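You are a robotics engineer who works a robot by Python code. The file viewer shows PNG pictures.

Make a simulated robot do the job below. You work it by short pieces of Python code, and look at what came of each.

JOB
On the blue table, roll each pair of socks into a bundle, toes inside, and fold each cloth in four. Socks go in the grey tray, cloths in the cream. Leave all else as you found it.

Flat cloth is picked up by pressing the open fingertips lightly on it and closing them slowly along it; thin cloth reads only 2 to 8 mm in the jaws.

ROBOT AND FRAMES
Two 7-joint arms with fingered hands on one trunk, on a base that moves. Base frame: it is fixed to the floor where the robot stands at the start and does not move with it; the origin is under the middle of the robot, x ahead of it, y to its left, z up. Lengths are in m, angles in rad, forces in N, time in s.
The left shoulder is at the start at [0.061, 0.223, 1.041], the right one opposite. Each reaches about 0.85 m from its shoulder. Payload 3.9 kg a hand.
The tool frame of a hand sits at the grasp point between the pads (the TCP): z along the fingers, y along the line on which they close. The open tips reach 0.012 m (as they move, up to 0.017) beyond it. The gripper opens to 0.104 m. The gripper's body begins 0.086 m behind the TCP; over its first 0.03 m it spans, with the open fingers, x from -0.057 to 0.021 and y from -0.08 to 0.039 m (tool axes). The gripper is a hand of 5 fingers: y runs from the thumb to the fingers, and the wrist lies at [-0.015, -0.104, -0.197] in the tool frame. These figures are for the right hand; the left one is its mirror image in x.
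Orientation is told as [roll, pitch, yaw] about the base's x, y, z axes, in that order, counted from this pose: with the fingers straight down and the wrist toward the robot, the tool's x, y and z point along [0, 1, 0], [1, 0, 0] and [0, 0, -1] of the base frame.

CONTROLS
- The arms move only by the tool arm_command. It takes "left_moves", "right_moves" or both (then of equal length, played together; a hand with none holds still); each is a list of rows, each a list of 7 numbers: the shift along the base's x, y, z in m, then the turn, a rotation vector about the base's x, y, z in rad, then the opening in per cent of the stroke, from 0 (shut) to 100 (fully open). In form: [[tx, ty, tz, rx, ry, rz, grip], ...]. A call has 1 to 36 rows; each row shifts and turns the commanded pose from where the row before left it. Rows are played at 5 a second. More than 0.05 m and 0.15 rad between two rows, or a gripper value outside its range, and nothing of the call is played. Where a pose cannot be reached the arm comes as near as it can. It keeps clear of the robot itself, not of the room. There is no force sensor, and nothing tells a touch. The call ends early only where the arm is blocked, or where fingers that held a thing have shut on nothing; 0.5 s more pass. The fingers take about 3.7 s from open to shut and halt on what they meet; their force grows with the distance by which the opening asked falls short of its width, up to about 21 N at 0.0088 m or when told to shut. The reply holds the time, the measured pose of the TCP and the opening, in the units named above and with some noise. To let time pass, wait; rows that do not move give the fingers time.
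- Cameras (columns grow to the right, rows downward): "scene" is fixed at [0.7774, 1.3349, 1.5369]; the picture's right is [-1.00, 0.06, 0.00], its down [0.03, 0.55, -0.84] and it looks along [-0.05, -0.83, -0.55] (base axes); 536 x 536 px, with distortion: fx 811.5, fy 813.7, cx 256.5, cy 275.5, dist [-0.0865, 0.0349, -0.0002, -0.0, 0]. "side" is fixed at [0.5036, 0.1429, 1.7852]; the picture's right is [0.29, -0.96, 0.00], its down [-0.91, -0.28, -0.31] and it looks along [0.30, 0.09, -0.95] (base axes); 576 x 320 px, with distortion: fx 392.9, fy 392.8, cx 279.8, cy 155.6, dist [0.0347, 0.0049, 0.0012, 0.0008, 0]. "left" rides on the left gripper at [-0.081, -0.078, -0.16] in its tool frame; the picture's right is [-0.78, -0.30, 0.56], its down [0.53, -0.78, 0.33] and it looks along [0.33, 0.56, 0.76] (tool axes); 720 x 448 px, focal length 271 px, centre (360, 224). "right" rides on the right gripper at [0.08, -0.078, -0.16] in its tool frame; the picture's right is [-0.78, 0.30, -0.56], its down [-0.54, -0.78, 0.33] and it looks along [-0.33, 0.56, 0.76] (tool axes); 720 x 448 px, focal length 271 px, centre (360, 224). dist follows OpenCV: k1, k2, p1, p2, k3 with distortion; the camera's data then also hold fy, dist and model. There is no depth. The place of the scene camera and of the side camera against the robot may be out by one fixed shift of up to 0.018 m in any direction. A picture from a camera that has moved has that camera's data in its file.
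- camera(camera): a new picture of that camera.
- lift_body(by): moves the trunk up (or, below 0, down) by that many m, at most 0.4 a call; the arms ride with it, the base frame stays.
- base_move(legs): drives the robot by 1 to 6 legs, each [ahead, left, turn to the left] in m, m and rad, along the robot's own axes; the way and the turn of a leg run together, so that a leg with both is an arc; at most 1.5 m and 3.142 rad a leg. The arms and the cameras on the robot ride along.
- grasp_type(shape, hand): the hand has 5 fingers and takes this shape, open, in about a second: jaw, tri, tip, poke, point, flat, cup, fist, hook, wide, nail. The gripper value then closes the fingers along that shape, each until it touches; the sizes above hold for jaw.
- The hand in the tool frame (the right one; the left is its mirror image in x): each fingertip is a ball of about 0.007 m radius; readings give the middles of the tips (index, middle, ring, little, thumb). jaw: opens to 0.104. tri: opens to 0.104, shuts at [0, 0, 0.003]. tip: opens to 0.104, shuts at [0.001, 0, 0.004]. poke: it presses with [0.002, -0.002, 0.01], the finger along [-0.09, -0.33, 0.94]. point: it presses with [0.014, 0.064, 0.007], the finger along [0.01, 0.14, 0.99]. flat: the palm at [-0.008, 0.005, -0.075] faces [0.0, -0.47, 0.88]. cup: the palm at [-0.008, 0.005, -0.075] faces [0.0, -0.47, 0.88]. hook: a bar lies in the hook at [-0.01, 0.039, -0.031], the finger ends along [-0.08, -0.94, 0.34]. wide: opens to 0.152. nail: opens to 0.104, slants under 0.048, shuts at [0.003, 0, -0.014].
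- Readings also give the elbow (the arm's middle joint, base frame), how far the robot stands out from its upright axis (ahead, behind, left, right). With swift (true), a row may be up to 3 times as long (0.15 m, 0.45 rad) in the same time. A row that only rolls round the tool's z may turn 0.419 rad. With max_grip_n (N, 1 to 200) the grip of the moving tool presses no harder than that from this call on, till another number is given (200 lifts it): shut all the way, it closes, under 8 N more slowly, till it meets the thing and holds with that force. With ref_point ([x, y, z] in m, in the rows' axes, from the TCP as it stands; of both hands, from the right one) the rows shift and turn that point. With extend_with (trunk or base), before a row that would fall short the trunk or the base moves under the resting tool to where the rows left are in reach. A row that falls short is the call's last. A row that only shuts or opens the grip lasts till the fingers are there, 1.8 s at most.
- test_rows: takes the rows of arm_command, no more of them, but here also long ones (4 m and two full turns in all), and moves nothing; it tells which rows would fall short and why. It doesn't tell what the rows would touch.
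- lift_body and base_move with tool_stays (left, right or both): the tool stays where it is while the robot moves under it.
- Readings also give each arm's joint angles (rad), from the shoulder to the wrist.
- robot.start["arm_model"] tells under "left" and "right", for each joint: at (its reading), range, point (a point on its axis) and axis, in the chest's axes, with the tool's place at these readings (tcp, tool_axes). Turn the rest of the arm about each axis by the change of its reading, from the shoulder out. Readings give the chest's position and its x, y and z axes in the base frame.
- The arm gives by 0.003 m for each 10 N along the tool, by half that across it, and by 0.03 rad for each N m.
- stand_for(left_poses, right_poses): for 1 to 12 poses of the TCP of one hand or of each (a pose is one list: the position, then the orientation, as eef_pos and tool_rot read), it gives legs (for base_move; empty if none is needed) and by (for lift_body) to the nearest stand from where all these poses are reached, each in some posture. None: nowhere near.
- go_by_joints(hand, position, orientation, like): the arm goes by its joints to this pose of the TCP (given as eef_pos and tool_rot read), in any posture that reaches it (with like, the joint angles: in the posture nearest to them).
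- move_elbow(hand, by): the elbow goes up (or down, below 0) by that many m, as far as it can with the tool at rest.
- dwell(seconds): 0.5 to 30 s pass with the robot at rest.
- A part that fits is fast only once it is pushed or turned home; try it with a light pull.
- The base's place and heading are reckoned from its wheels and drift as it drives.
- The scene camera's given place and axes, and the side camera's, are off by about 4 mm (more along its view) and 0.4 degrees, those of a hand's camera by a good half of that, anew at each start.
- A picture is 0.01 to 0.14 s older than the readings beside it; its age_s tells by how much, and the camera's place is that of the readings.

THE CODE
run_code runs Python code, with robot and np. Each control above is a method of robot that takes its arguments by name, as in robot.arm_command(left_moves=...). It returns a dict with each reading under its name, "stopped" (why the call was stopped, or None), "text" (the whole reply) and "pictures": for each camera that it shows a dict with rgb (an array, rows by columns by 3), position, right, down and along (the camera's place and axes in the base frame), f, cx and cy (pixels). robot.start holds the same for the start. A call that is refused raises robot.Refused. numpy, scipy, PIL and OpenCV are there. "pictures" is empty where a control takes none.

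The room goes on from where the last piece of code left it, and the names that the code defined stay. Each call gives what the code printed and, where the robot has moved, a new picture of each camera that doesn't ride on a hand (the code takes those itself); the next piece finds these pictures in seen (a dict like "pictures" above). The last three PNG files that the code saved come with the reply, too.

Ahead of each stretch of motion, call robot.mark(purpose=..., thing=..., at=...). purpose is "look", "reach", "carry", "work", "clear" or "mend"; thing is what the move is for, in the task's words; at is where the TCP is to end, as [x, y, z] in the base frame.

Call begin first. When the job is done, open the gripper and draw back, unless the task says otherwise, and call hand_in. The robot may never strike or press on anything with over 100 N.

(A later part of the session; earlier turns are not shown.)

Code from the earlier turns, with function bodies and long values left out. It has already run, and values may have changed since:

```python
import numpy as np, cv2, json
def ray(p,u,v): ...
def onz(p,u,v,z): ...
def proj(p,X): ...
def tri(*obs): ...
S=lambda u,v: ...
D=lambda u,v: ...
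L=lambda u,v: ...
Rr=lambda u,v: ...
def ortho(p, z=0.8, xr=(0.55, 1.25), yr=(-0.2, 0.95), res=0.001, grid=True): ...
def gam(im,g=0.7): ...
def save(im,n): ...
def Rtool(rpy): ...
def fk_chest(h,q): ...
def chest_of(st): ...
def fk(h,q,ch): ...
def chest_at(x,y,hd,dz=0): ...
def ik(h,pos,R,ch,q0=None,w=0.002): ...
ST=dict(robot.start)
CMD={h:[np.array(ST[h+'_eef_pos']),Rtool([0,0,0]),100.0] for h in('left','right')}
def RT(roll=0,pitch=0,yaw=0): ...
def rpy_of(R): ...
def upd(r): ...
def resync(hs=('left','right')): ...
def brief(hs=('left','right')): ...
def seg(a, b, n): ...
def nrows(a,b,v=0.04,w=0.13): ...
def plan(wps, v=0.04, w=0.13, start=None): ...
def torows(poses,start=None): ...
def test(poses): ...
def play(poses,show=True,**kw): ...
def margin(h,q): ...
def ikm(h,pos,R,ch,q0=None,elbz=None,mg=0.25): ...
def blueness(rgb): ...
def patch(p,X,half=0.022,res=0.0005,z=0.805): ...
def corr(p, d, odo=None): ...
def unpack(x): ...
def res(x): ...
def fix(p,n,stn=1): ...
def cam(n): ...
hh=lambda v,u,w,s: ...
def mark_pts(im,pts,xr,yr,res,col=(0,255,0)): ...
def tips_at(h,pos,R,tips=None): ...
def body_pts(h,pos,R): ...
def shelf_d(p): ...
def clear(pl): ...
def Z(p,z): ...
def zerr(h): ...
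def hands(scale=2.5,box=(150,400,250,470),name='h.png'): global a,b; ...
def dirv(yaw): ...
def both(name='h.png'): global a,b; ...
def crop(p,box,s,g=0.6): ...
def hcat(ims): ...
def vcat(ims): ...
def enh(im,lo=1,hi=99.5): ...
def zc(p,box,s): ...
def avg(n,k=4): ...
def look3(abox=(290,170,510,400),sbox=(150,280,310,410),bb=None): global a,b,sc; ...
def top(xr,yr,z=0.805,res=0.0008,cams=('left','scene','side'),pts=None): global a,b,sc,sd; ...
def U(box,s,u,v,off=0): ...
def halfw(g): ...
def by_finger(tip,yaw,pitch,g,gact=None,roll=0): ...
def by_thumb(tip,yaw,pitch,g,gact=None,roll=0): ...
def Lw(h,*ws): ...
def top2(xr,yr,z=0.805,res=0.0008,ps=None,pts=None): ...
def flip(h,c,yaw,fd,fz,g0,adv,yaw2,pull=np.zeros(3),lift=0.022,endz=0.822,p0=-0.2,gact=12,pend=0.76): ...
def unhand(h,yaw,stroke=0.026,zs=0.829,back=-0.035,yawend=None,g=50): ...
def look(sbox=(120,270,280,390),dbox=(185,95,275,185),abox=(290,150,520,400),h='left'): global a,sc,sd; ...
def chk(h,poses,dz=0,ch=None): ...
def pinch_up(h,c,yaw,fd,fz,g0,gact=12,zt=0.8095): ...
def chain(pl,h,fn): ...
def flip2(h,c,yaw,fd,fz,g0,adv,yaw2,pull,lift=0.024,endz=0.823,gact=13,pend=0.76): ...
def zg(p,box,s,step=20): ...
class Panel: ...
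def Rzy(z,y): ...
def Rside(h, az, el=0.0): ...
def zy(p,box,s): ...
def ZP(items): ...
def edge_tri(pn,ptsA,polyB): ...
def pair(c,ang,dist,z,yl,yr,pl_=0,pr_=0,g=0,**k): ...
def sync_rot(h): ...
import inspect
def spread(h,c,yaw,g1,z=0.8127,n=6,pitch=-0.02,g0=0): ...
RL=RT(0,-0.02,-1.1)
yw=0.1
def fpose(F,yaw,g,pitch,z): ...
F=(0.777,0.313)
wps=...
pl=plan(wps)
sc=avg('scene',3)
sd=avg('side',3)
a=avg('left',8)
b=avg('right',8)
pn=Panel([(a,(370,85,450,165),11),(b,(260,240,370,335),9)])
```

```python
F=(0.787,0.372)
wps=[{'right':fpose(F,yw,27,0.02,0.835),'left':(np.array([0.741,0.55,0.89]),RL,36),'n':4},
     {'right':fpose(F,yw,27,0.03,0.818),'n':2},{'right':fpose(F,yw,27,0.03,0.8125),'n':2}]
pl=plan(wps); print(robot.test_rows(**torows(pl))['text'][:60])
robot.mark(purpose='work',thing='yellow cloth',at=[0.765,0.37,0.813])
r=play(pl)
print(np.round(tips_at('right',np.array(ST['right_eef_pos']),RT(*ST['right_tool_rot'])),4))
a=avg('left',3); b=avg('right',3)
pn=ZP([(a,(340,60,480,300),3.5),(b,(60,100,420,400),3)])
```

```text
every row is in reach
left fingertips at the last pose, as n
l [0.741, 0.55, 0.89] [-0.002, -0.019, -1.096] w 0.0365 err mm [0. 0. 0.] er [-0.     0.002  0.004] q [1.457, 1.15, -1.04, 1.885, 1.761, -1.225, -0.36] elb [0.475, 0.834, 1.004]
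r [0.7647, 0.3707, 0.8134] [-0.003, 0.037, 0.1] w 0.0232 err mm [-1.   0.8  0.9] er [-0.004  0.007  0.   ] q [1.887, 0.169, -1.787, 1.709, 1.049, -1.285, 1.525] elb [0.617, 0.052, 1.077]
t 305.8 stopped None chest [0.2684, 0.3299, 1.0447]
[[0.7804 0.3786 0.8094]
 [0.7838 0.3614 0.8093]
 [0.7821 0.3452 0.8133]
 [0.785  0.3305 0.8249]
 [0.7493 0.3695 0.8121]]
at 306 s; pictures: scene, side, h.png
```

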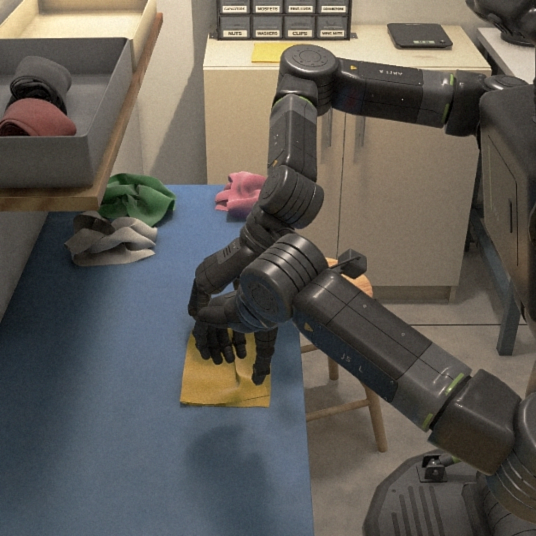

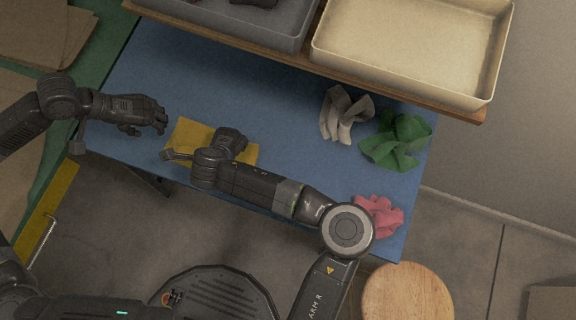

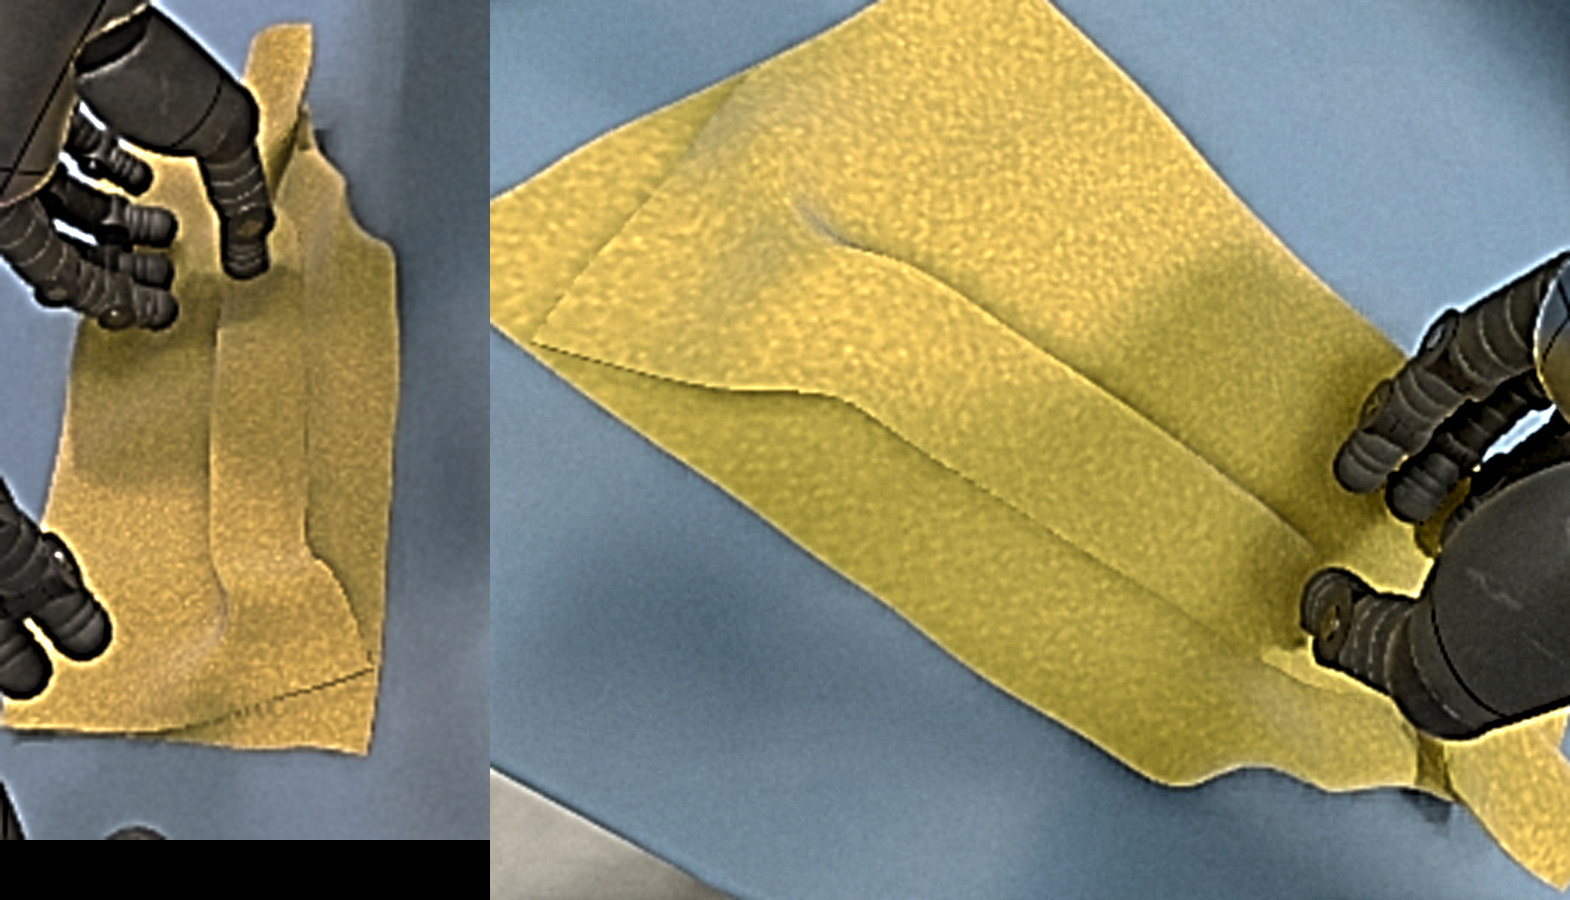

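```python
def tpose(F,yaw,g,zf,zt):
    hw=halfw(g); pitch=float(np.arcsin(((zt+0.0028)-(zf+0.0038))/(2*hw)))
    R=RT(0,pitch,yaw); p=np.array([F[0],F[1],0])-dirv(yaw)*hw; p[2]=(zt+0.0028+zf+0.0038)/2
    return (p,R,g)
F=(0.785,0.372)
wps=Lw('right',(tpose(F,yw,27,0.808,0.8095),1),(tpose(F,yw,44,0.808,0.8085),4),(tpose(F,yw,60,0.808,0.808),4))
pl=plan(wps)
r=play(pl)
print(np.round(tips_at('right',np.array(ST['right_eef_pos']),RT(*ST['right_tool_rot'])),4))
a=avg('left',3); b=avg('right',3)
pn=ZP([(a,(340,60,480,300),3.5),(b,(60,100,420,400),3)])
```

```text
r [0.7451, 0.3695, 0.8133] [-0.003, -0.002, 0.1] w 0.0689 err mm [-1.7  1.3  2. ] er [-0.004  0.011 -0.   ] q [1.888, 0.182, -1.794, 1.808, 0.984, -1.326, 1.616] elb [0.616, 0.048, 1.077]
t 308.5 stopped None chest [0.2679, 0.3298, 1.0447]
[[0.7816 0.3793 0.8093]
 [0.7846 0.3627 0.8097]
 [0.7852 0.3458 0.8136]
 [0.7896 0.3304 0.8257]
 [0.6987 0.3655 0.8105]]
at 309 s; pictures: scene, side, h.png
```

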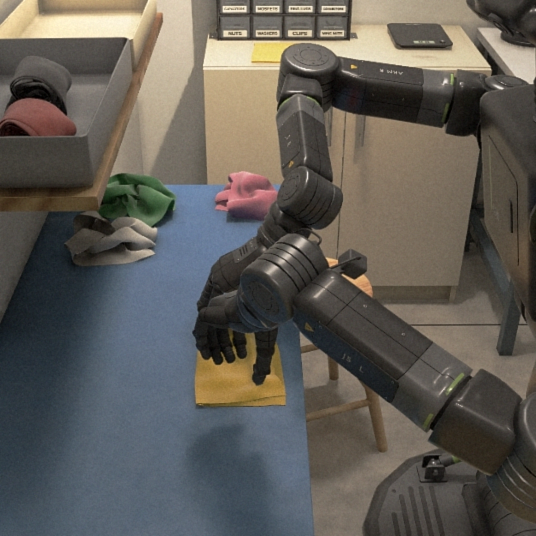

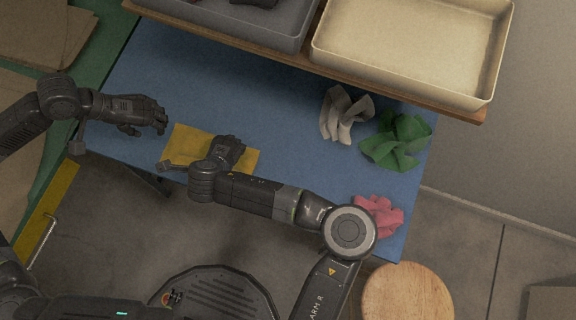

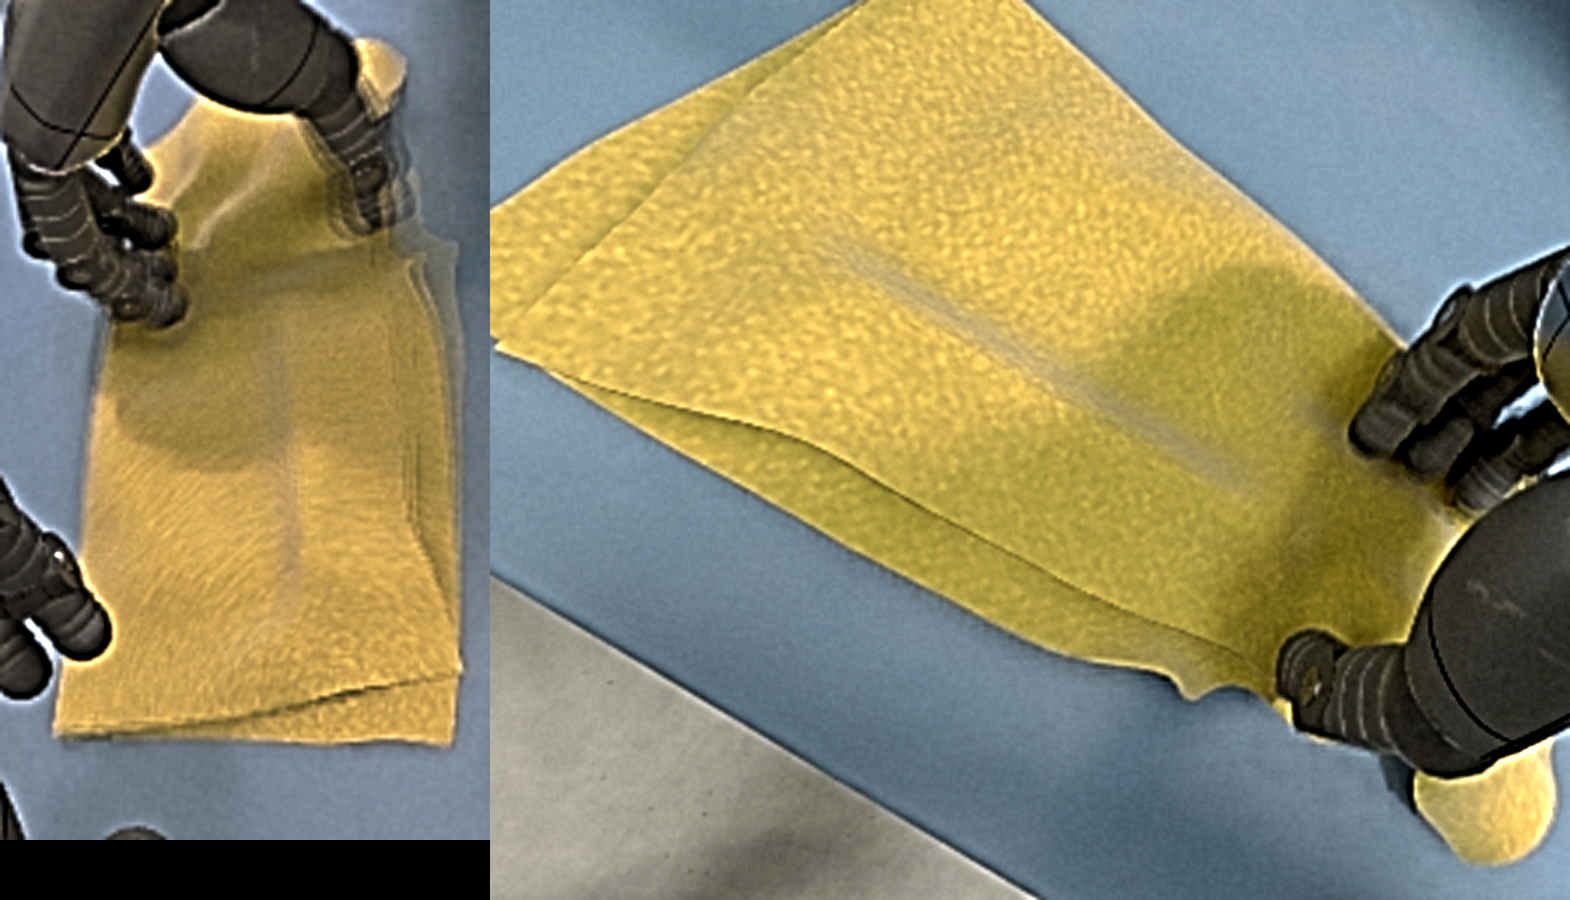

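```python
a=avg('left',3); b=avg('right',3); sc=avg('scene',2); sd=avg('side',2)
pn=ZP([(a,(350,60,500,300),3.5),(b,(40,100,420,400),3)])
top2((0.64,0.88),(0.24,0.58),z=0.803,res=0.0006,ps=(a,b,sc))
```

```text
at 310 s; pictures: h.png, o.png
```

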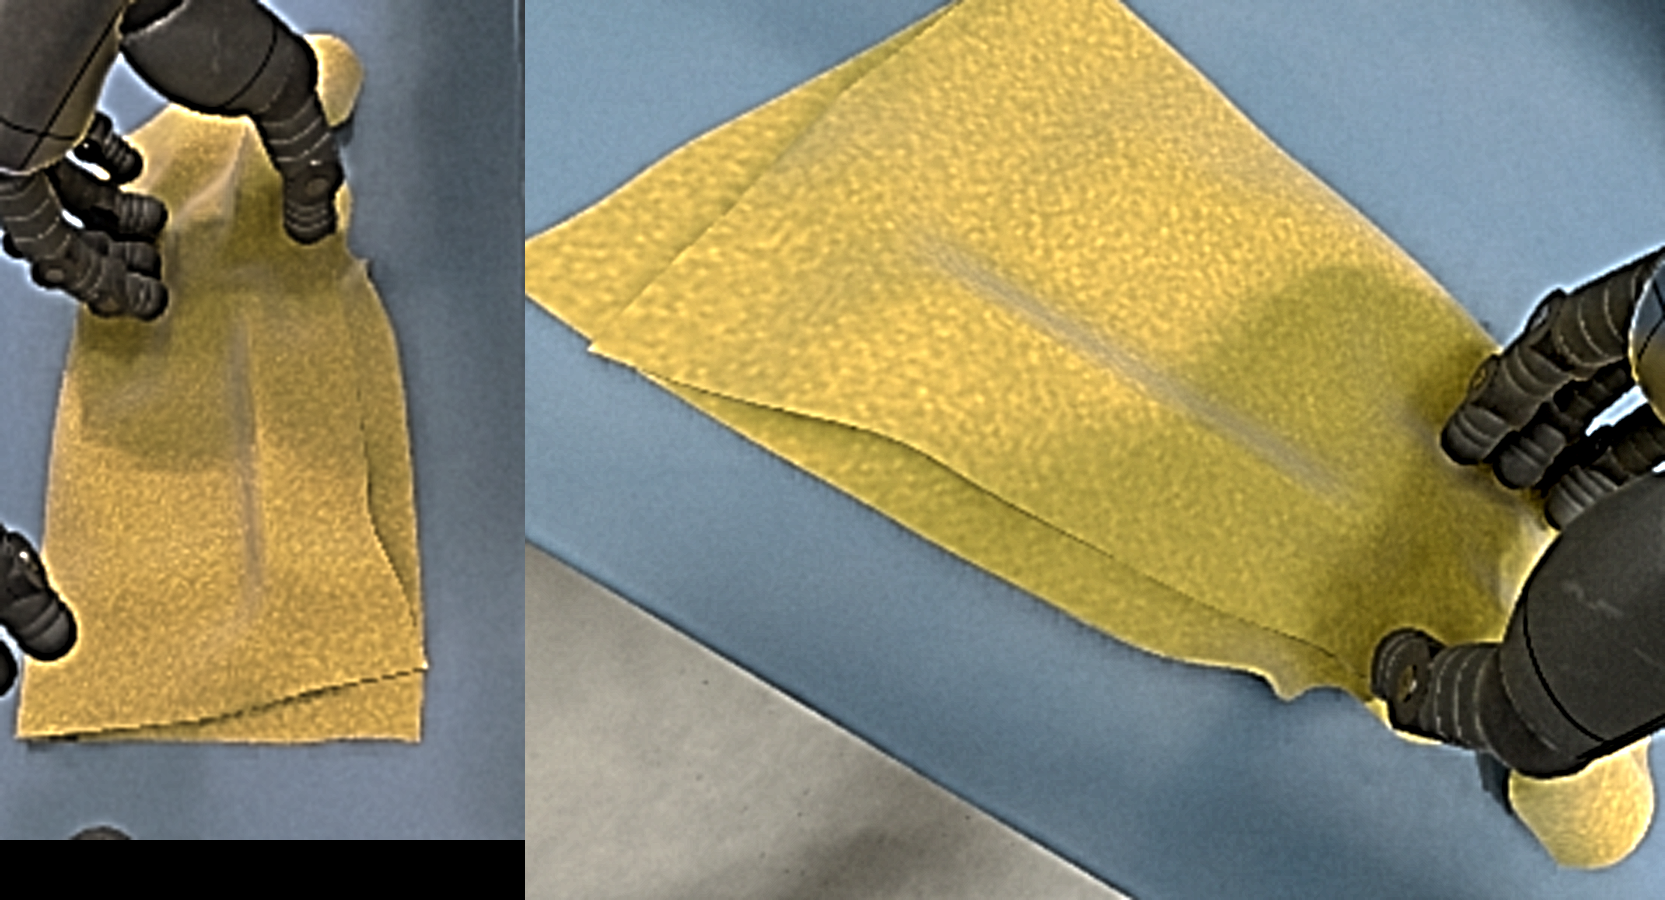

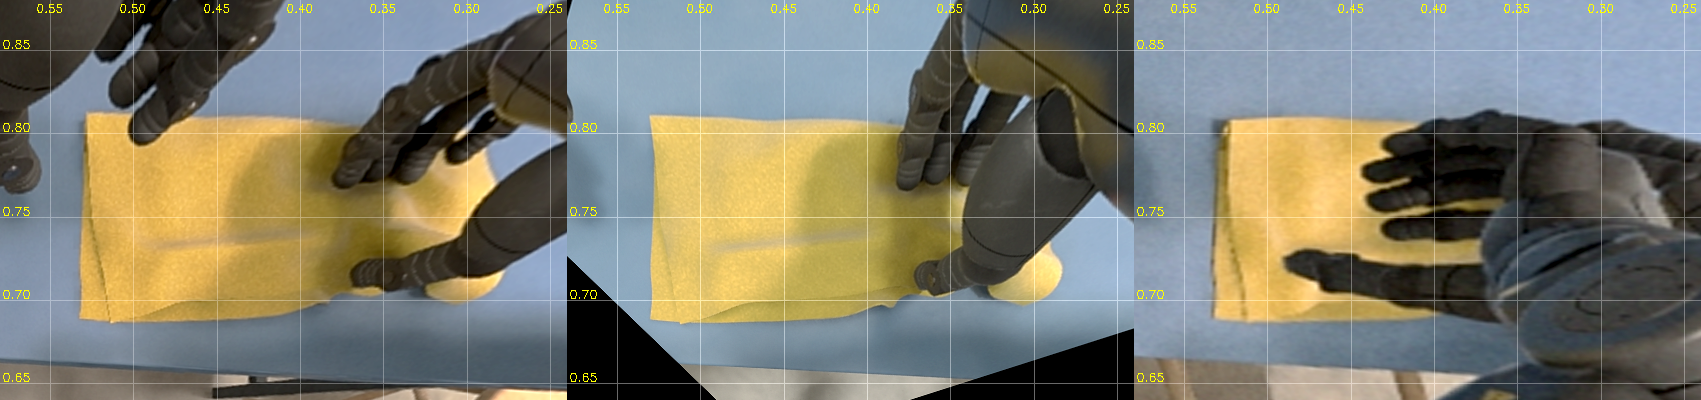

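```python
p0,R0,_=CMD['right']
wps=Lw('right',((p0+[0,0,0.02],R0,58),1),((np.array([0.74,0.325,0.862]),RT(0,0,0.45),30),3))
pl=plan(wps); r=play(pl)
a=avg('left',3); b=avg('right',3); sc=avg('scene',2); sd=avg('side',2)
pn=ZP([(a,(350,50,500,220),5),(b,(170,150,420,400),3.5)])
top2((0.64,0.88),(0.24,0.58),z=0.803,res=0.0006,ps=(a,b,sc))
```

```text
r [0.7385, 0.326, 0.8634] [0.002, -0.014, 0.553] w 0.0367 err mm [-1.5  1.   1.4] er [ 0.008 -0.011  0.103] q [1.957, 0.456, -1.735, 1.936, 1.15, -1.042, 1.045] elb [0.585, -0.037, 1.098]
t 311.1 stopped None chest [0.2675, 0.3291, 1.0464]
at 311 s; pictures: scene, side, h.png, o.png
```

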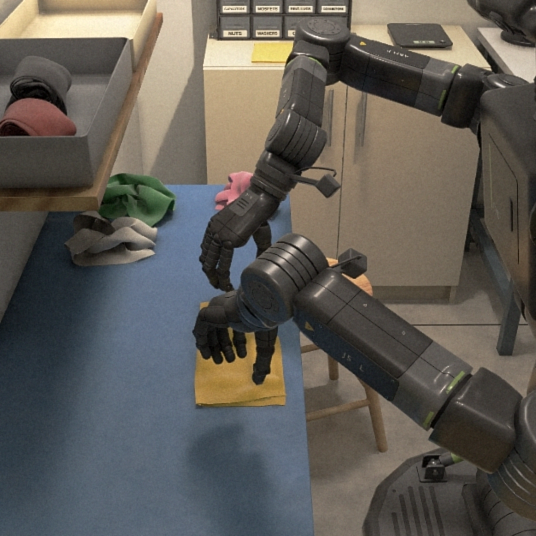

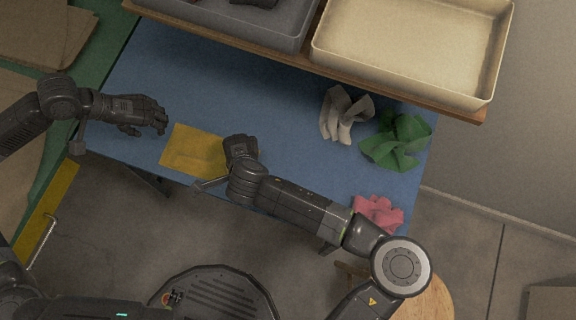

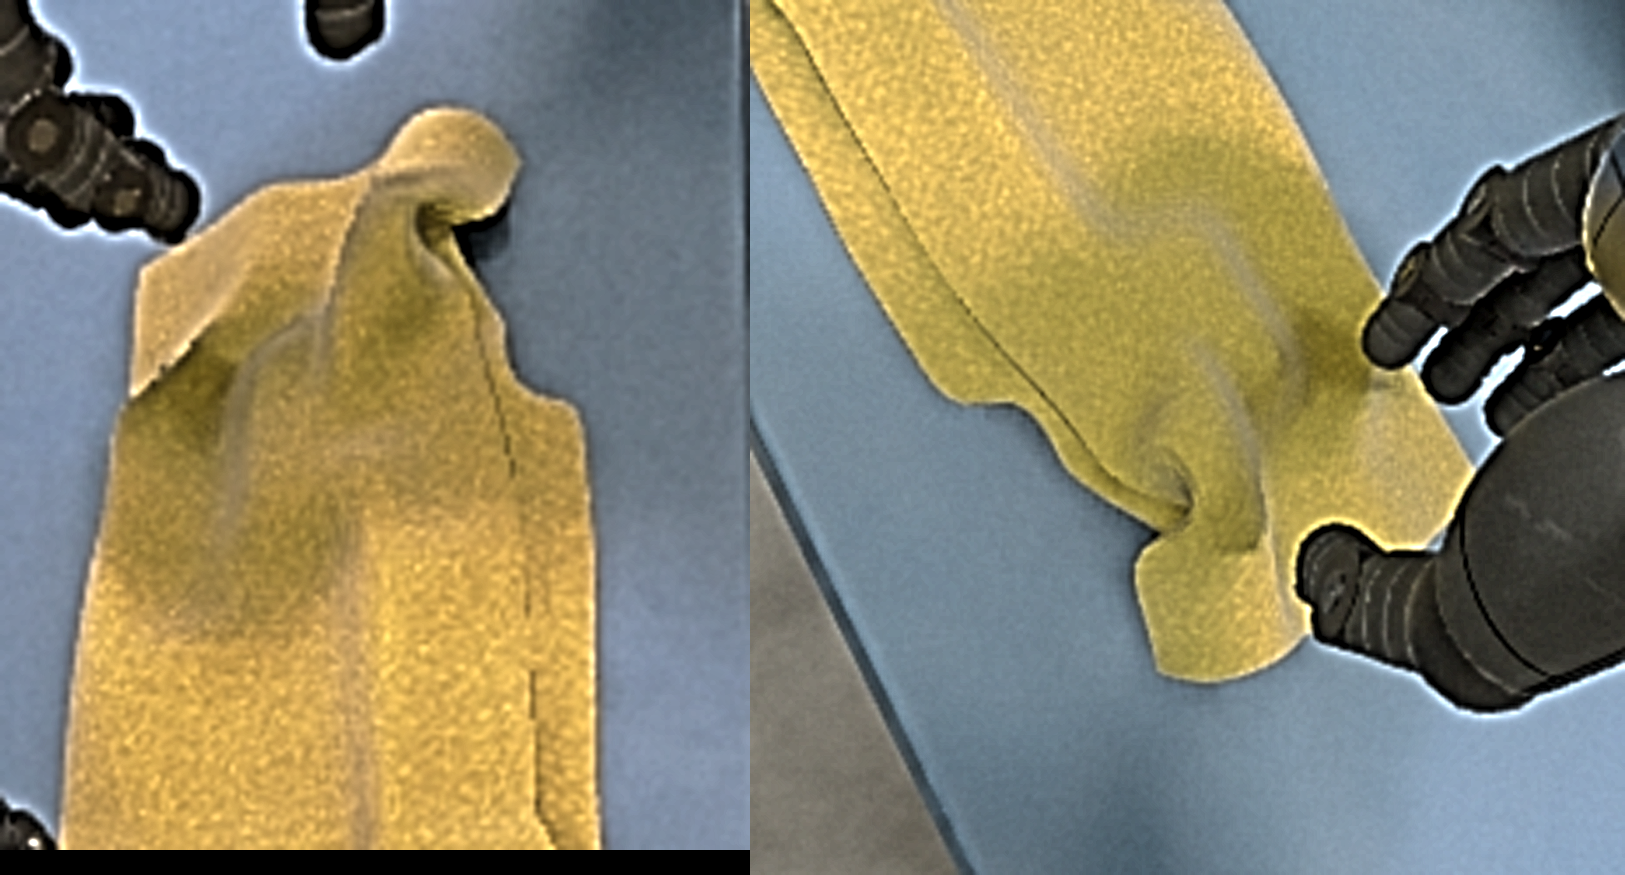

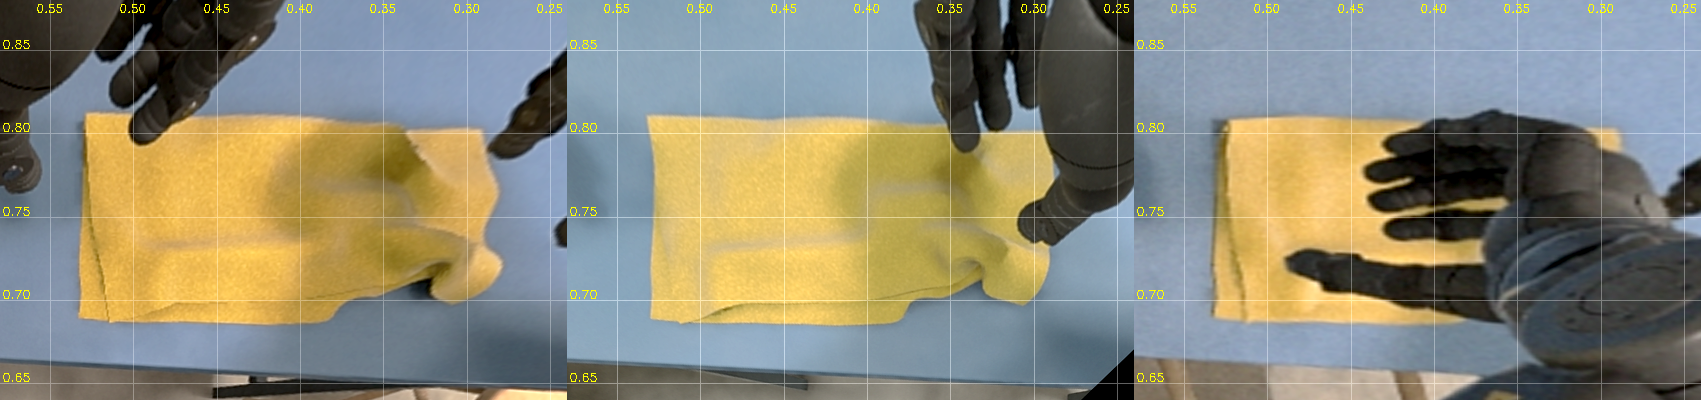

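```python
print(r['text'][:900])
b=cam('right'); 
Rb=np.array([b['right'],b['down'],b['along']]).T
print(Rb.round(3))
am=robot.start['arm_model']['right']
print(am if not isinstance(am,dict) else {k:(v if k!='joints' else [j['range'] for j in v]) for k,v in am.items()})
chk('right',[((0.75,0.503,0.812),RT(0,0,0.0)),((0.75,0.503,0.812),RT(0,0,0.25)),((0.75,0.503,0.812),RT(0,0,0.5)),((0.75,0.45,1.05),RT(0,-0.1,0.2)),((0.75,0.30,0.9),RT(0,-0.1,0.1))])
```

```text
time: 311.1
left_eef_pos: [0.7407, 0.5498, 0.8899]
left_tool_rot: [-0.002, -0.019, -1.096]
left_width: 0.0365
left_shape: jaw
left_fingertips: [[-0.0065, 0.0261, 0.0038], [0.0104, 0.0258, 0.0038], [0.0277, 0.0264, 0.0001], [0.043, 0.0276, -0.0113], [0.0, -0.0258, 0.0034]]
left_joint angles: [1.452, 1.152, -1.042, 1.883, 1.761, -1.22, -0.363]
left_elbow: [0.474, 0.834, 1.005]
right_eef_pos: [0.7385, 0.326, 0.8634]
right_tool_rot: [0.002, -0.014, 0.553]
right_width: 0.0367
right_shape: jaw
right_fingertips: [[0.0059, 0.0247, 0.0042], [-0.0104, 0.0261, 0.0034], [-0.0268, 0.0236, 0.0004], [-0.0432, 0.0264, -0.0121], [0.0002, -0.025, 0.0032]]
right_joint angles: [1.957, 0.456, -1.735, 1.936, 1.15, -1.042, 1.045]
right_elbow: [0.585, -0.037, 1.098]
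right joints allow a turn about the tool's z of: [2.443, -3.316]
trunk travel left (down, up): [-0.165, 0.227]
robot x, y, heading: [0.2441, 0.33, 
[[ 0.655 -0.373  0.657]
 [-0.505 -0.863  0.014]
 [ 0.562 -0.341 -0.754]]
{'at': [1.73154, 0.52517, -1.0931, 1.71217, -2.12249, 1.73137, -2.14204], 'range': [[-1.15192, 2.96706], [-0.40143, 2.56563], [-2.56563, 2.56563], [0.03491, 2.51327], [-2.86234, 2.86234], [-2.00713, 2.00713], [-3.00197, 3.00197]], 'point': [[0.0378, -0.1546, 0.0002], [0.0378, -0.2241, 0.0001], [0.1217, -0.2734, 0.0139], [0.3248, -0.373, 0.0564], [0.3661, -0.3003, 0.1092], [0.4156, -0.1295, 0.2124], [0.4562, -0.1294, 0.1752]], 'axis': [[0.0002, -1.0, -0.001], [0.1621, 0.001, -0.9868], [0.8539, -0.5014, 0.1397], [-0.3713, -0.3987, 0.8386], [0.2407, 0.8309, 0.5016], [-0.5691, 0.5395, -0.6205], [0.7376, 0.0015, -0.6752]], 'slides': [False, False, False, False, False, False, False], 'tcp': [0.5543, -0.1142, 0.0375], 'tool_axes': [[-0.0021, 1.0, -0.0001], [0.9832, 0.0021, 0.1828], [0.1828, 0.0003, -0.9832]]}
  r [0.75  0.503 0.812] [0. 0. 0.] e 0.0 [ 1.71 -0.21 -1.63  1.37  0.88 -1.44  1.49] mg 0.19 elb [0.61 0.18 1.02] sh 0.21
  r [0.75  0.503 0.812] [0.   0.   0.25] e 0.0 [ 1.71 -0.13 -1.62  1.43  0.91 -1.29  1.28] mg 0.27 elb [0.62 0.15 1.02] sh 0.20
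  r [0.75  0.503 0.812] [0.  0.  0.5] e 0.0 [ 1.7  -0.07 -1.61  1.45  0.98 -1.13  1.01] mg 0.33 elb [0.62 0.13 1.02] sh 0.19
  r [0.75 0.45 1.05] [-0.  -0.1  0.2] e 0.0 [ 2.08 -0.01 -1.32  1.49  1.18 -1.55  1.14] mg 0.39 elb [0.6  0.11 1.15] sh 0.19
  r [0.75 0.3  0.9 ] [ 0.  -0.1  0.1] e 0.0 [ 1.81  0.46 -1.48  2.    0.93 -1.46  1.32] mg 0.51 elb [ 0.59 -0.04  1.06] sh 0.19
at 311 s; pictures: none, as the robot has not moved
```

```python
t=robot.test_rows(right_moves=[[0,0,0,0,0,0,30]])
print(t['text'][:600])
print(np.round(tips_at('right',CMD['right'][0],CMD['right'][1]),3))
print(np.round(tips_at('right',np.array(ST['right_eef_pos']),RT(*ST['right_tool_rot'])),3))
print(r['text'][900:])
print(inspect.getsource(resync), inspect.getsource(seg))
```

```text
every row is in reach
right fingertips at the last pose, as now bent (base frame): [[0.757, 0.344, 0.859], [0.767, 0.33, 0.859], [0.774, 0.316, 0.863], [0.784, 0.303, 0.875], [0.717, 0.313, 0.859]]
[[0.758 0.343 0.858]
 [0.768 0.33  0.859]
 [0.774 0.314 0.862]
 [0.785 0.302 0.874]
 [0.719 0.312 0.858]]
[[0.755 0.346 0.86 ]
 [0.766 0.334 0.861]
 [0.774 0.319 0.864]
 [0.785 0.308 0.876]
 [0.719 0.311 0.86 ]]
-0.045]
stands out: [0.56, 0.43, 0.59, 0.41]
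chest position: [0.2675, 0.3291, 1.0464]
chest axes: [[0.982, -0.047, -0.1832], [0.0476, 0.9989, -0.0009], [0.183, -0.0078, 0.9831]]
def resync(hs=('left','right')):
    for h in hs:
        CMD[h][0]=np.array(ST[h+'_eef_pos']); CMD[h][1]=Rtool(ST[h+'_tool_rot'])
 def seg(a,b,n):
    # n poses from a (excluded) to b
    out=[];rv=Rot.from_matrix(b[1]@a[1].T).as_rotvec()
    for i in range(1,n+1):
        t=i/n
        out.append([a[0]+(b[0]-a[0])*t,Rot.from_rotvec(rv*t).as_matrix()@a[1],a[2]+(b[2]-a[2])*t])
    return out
at 311 s; pictures: scene, side
```

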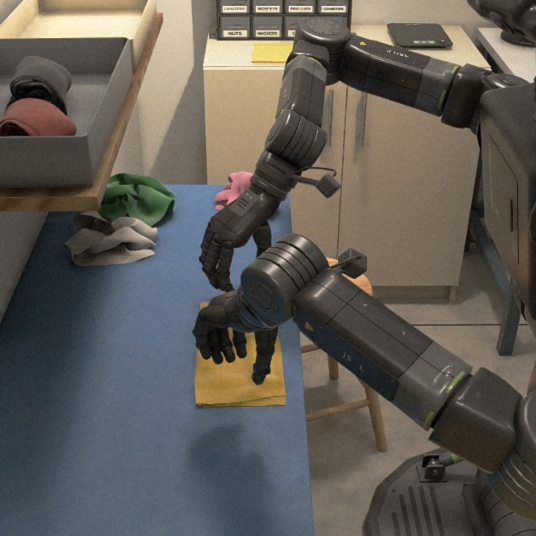

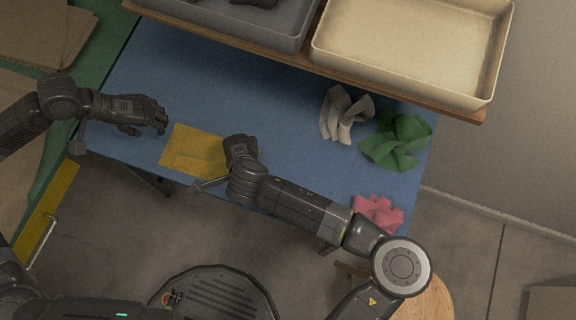

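```python
yw=0.08; c=np.array([0.752,0.506])
Rp=RT(0,-0.012,yw)
wps=[{'left':(np.array([0.765,0.69,0.90]),RT(0,-0.02,-1.15),30),'right':(np.array([0.745,0.40,0.86]),RT(0,0,0.27),34),'n':4},
     {'right':(np.array([*c,0.84]),Rp,34),'n':4},
     {'right':(np.array([*c,0.818]),Rp,34),'n':2},
     {'right':(np.array([*c,0.8118]),Rp,34),'n':2},
     {'right':(np.array([*c,0.8122]),Rp,0),'n':8},
     {'right':(np.array([*c,0.8125]),Rp,0),'n':2},
     {'right':(np.array([c[0],c[1]-0.006,0.835]),Rp,0),'n':2},
     {'right':(np.array([c[0],c[1]-0.02,0.875]),Rp,0),'n':2}]
pl=plan(wps); print(robot.test_rows(**torows(pl))['text'][:60])
robot.mark(purpose='reach',thing='yellow cloth',at=[0.752,0.506,0.812])
r=play(pl,max_grip_n=6)
a=avg('left',2); b=avg('right',2); sc=avg('scene',2); sd=avg('side',2)
pn=ZP([(a,(300,20,520,260),3.2),(b,(200,150,500,448),2.6)])
```

```text
every row is in reach
left fingertips at the last pose, as n
STOPPED time: 317.5
left_eef_pos: [0.7642, 0.6903, 0.8994]
left_tool_rot: [-0.007, -0.031, -1.051]
left_width: 0.0324
left_shape: jaw
left_fingertips: [[-0.0058, 0.023, 0.0041], [0.0109, 0.0229, 0.0044], [0.0279, 0.0232, 0.0], [0.0421, 0.0251, -0.0123], [0.0, -0.0235, 0.0029]]
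left_joint angles: [1.442, 1.29, -0.991, 1.564, 1.944, -1.351, -0.752]
left_elbow: [0.436, 0.854, 1.016]
right_eef_pos: [0.7509, 0.4874, 0.8751]
right_tool_rot: [0.0, -0.019, 0.18]
right_width: 0.0
right_shape: jaw
right_fingertips: [[0.0066, 0.0059, 0.0051], [-0.011, 0.0058, 0.004], [-0.0269, 0.0043, 0.0014], [-0.0429, 0.005, -0.0125], [0.0004, -0.0067, 0.0033]]
right_joint angles: [1.798, -0.126, -1.508, 1.473, 0.951, -1.497, 1.381]
right_elbow: [0.619, 0.149, 1.0531]
left joints allow a turn about the tool's z of: [2.094, -3.665]
right joints allow a turn about the tool's z of: [0.698, -2.094]
trunk travel left (down, up): [-0.164, 0.228]
robot x, y, heading: [0.2441, 0.33, -0.045]
stands out: [0.57, 0.43, 0.6, 0.28]
chest position: [0.2684, 0.3311, 1.0447]
chest axes: [[0.9815, -0.0474, -0.1856], [0.0476, 0.9989, -0.0029], [0.1855, -0.006, 0.9826]]
stopped in row 26 (right hand): the held thing left the tool; the commanded pose is now the measured one
l [0.7642, 0.6903, 0.8994] [-0.007, -0.031, -1.051] w 0.0324 err mm [-0.8  0.3 -0.6] er [-0.013  0.001  0.099] q [1.442, 1.29, -0.991, 1.564, 1.944, -1.351, -0.752] elb [0.436, 0.854, 1.016]
r [0.7509, 0.4874, 0.8751] [0.0, -0.019, 0.18] w 0.0 err mm [-1.1  1.4  0.1] er [ 0.001 -0.007  0.1  ] q [1.798, -0.126, -1.508, 1.473, 0.951, -1.497, 1.381] elb [0.619, 0.149, 1.0531]
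t 317.5 stopped stopped in row 26 (right hand): the held thing left the tool; the commanded pose is now the measured one chest [0.2684, 0.3311, 1.0447]
at 317 s; pictures: scene, side, h.png
```

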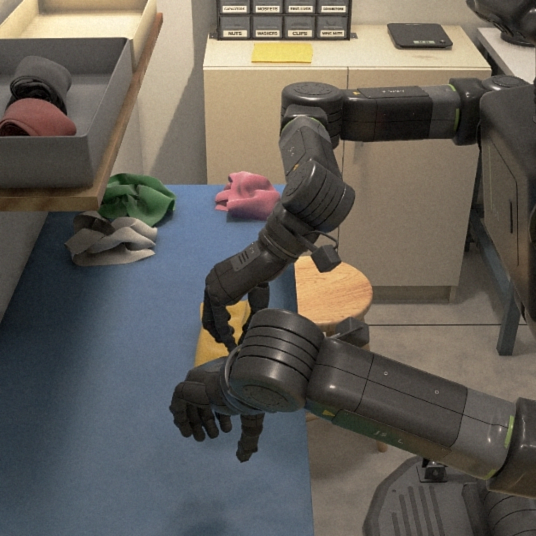

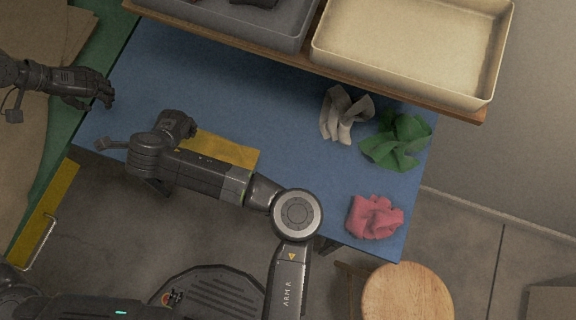

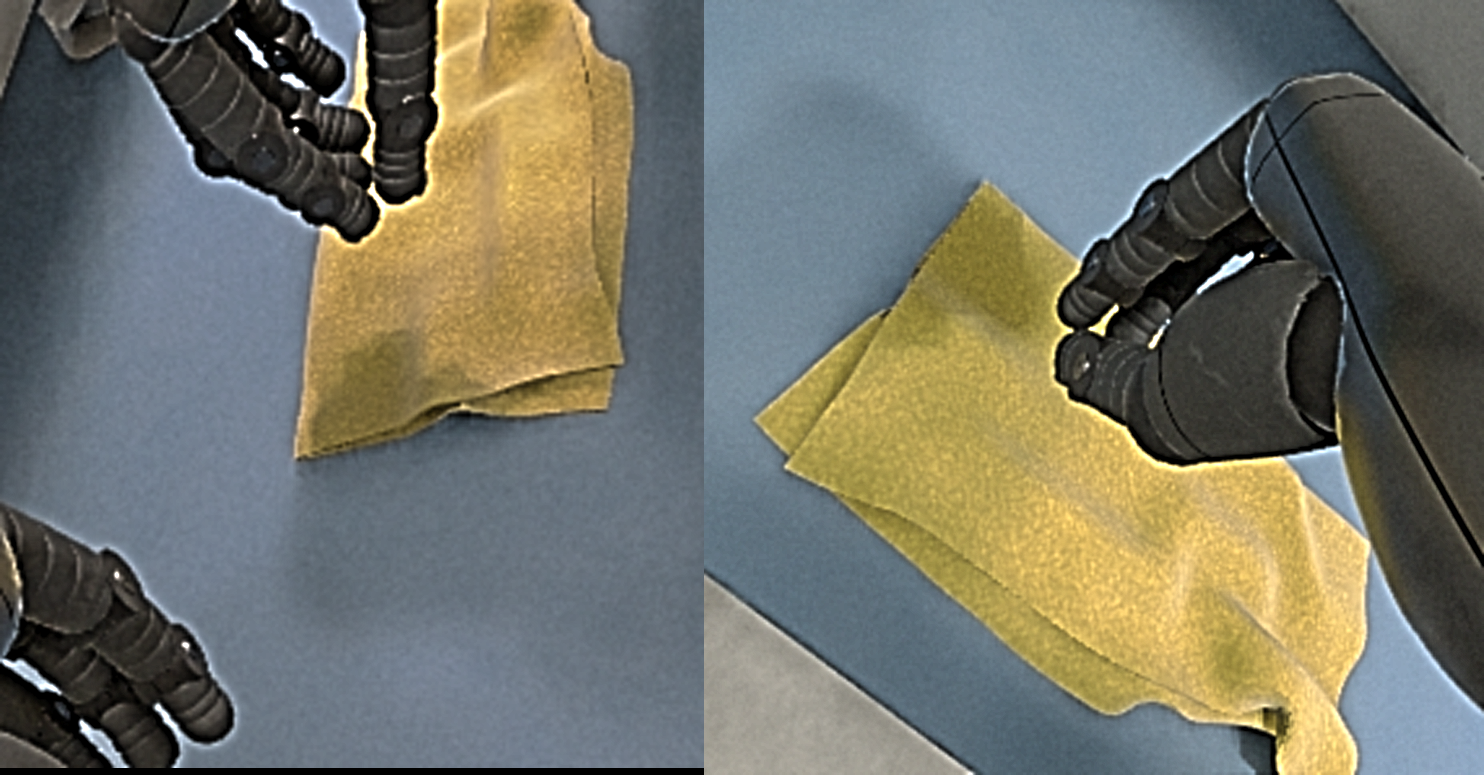

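```python
import types
used={}
for n_,f_ in list(globals().items()):
    if isinstance(f_,types.FunctionType) and f_.__module__==Rtool.__module__:
        for nm in f_.__code__.co_names:
            if nm in globals() and not callable(globals()[nm]) and not isinstance(globals()[nm],types.ModuleType): used.setdefault(nm,[]).append(n_)
print(used)
R0=np.array([[0,1,0],[1,0,0],[0,0,-1.]])
resync(); CMD['right'][2]=0; CMD['left'][2]=30
brief()
top2((0.64,0.88),(0.24,0.58),z=0.803,res=0.0006,ps=(a,b,sd))
```

```text
{'P': ['S', 'D', 'L', 'Rr'], 'R0': ['Rtool', 'rpy_of'], 'robot': ['cam', 'chest_at', 'test', 'play'], 'AM': ['fk_chest', 'ik', 'margin', 'ikm'], 'T': ['fk_chest', 'chest_of', 'fk', 'ik', 'rpy_of', 'brief', 'seg', 'nrows', 'torows', 'margin', 'ikm', 'corr', 'tips_at', 'Rzy'], 'ST': ['upd', 'resync', 'brief', 'ikm', 'tips_at', 'zerr', 'chk', 'sync_rot'], 'CMD': ['resync', 'brief', 'plan', 'torows', 'play', 'zerr', 'unhand', 'chain', 'sync_rot'], 'views': ['bw', 'res'], 'X': ['bw'], 'names': ['unpack', 'res'], 'obs': ['res'], 'extra': ['res'], 'allk': ['res'], 'dc': ['fix'], 'odo': ['fix'], 'sh': ['fix'], 'V': ['hh'], 'a': ['hands', 'both', 'look3', 'top', 'top2', 'look'], 'b': ['hands', 'both', 'look3', 'top'], 'sc': ['look3', 'top', 'top2', 'look'], 'sd': ['top', 'top2', 'look'], 'pi': ['Rside'], 'im': ['ZP']}
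l [0.7642, 0.6903, 0.8994] [-0.007, -0.031, -1.051] w 0.0324 err mm [0. 0. 0.] er [0. 0. 0.] q [1.442, 1.29, -0.991, 1.564, 1.944, -1.351, -0.752] elb [0.436, 0.854, 1.016]
r [0.7509, 0.4874, 0.8751] [0.0, -0.019, 0.18] w 0.0 err mm [0. 0. 0.] er [0. 0. 0.] q [1.798, -0.126, -1.508, 1.473, 0.951, -1.497, 1.381] elb [0.619, 0.149, 1.0531]
t 317.5 stopped stopped in row 26 (right hand): the held thing left the tool; the commanded pose is now the measured one chest [0.2684, 0.3311, 1.0447]
at 317 s; pictures: o.png
```

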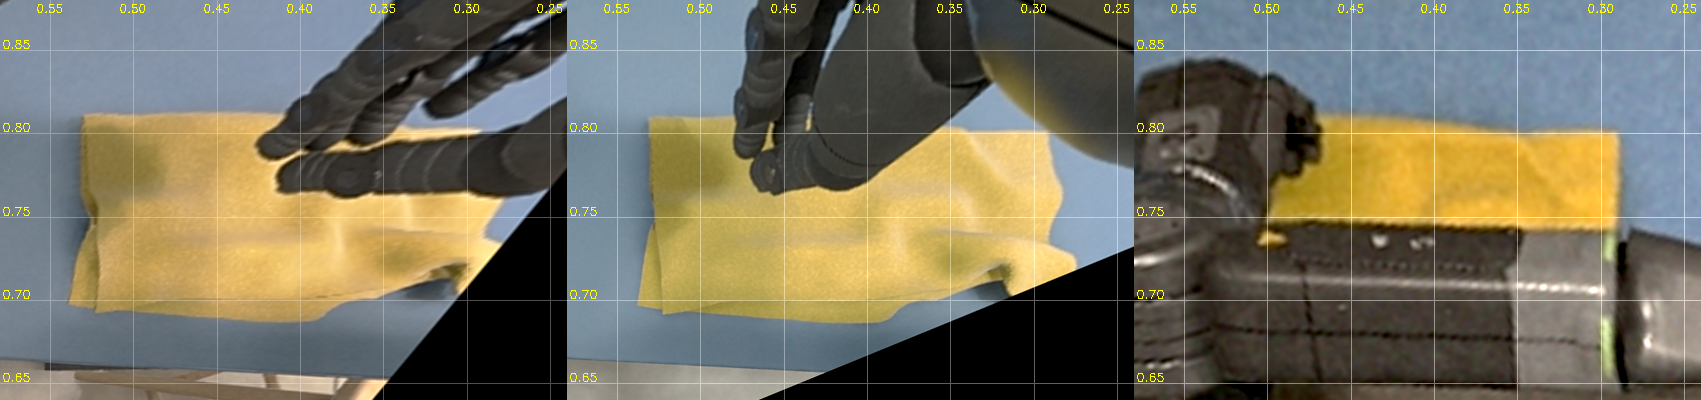

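```python
yw=0.06; pc=np.array([0.752,0.507])
Rp=RT(0,-0.012,yw)
wps=Lw('right',((np.array([*pc,0.835]),Rp,36),6),((np.array([*pc,0.818]),Rp,36),2),((np.array([*pc,0.8113]),Rp,36),2),((np.array([*pc,0.8113]),Rp,0),8),((np.array([*pc,0.8113]),Rp,0),1))
pl=plan(wps)
robot.mark(purpose='mend',thing='yellow cloth',at=[0.752,0.507,0.812])
r=play(pl,max_grip_n=10)
print(np.round(tips_at('right',np.array(ST['right_eef_pos']),RT(*ST['right_tool_rot'])),4))
a=avg('left',2); b=avg('right',2)
pn=ZP([(a,(340,60,500,200),5),(b,(240,210,440,390),4.5)])
```

```text
r [0.7524, 0.5076, 0.8124] [0.005, -0.016, 0.059] w 0.0149 err mm [0.4 0.6 1.1] er [ 0.005 -0.004 -0.001] q [1.688, -0.225, -1.59, 1.354, 0.846, -1.491, 1.51] elb [0.613, 0.181, 1.017]
t 321.9 stopped None chest [0.268, 0.3311, 1.0448]
[[0.7644 0.5129 0.8096]
 [0.7663 0.4976 0.8092]
 [0.7643 0.4814 0.8131]
 [0.7667 0.4657 0.8248]
 [0.7469 0.5082 0.8127]]
at 322 s; pictures: scene, side, h.png
```

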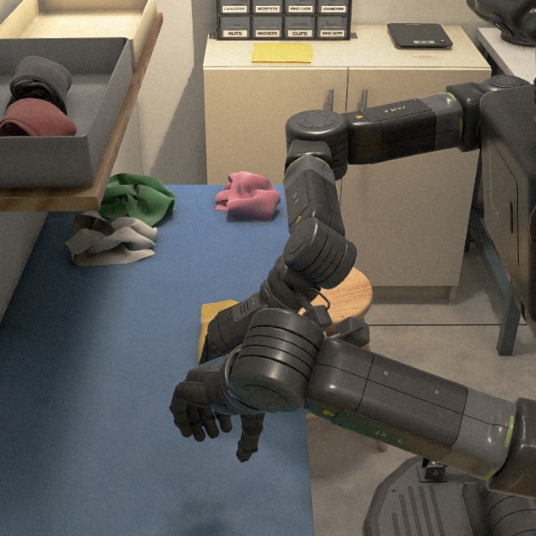

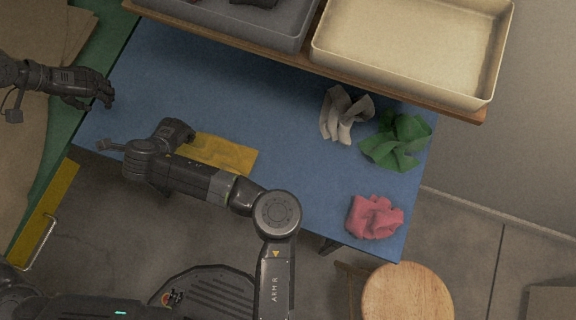

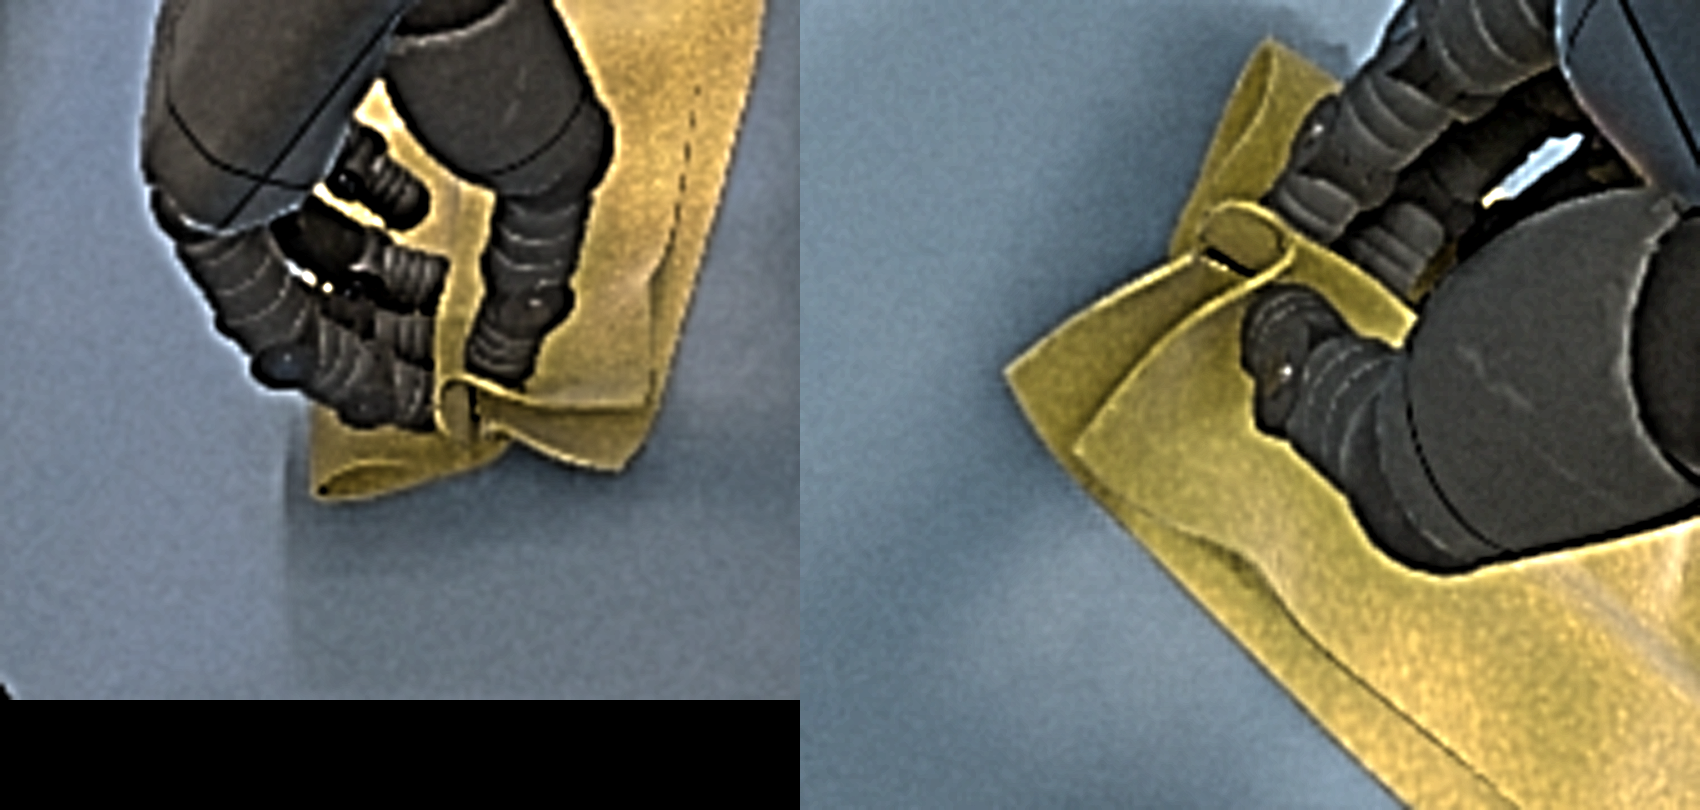

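```python
a=avg('left',6); b=avg('right',6)
pn=ZP([(a,(395,115,475,170),11),(b,(300,225,380,300),11)])
print(pn.tri((400,200),(1480,330)))
```

```text
(array([0.7512, 0.525 , 0.835 ]), [0.0033, 0.0033])
at 322 s; pictures: h.png
```

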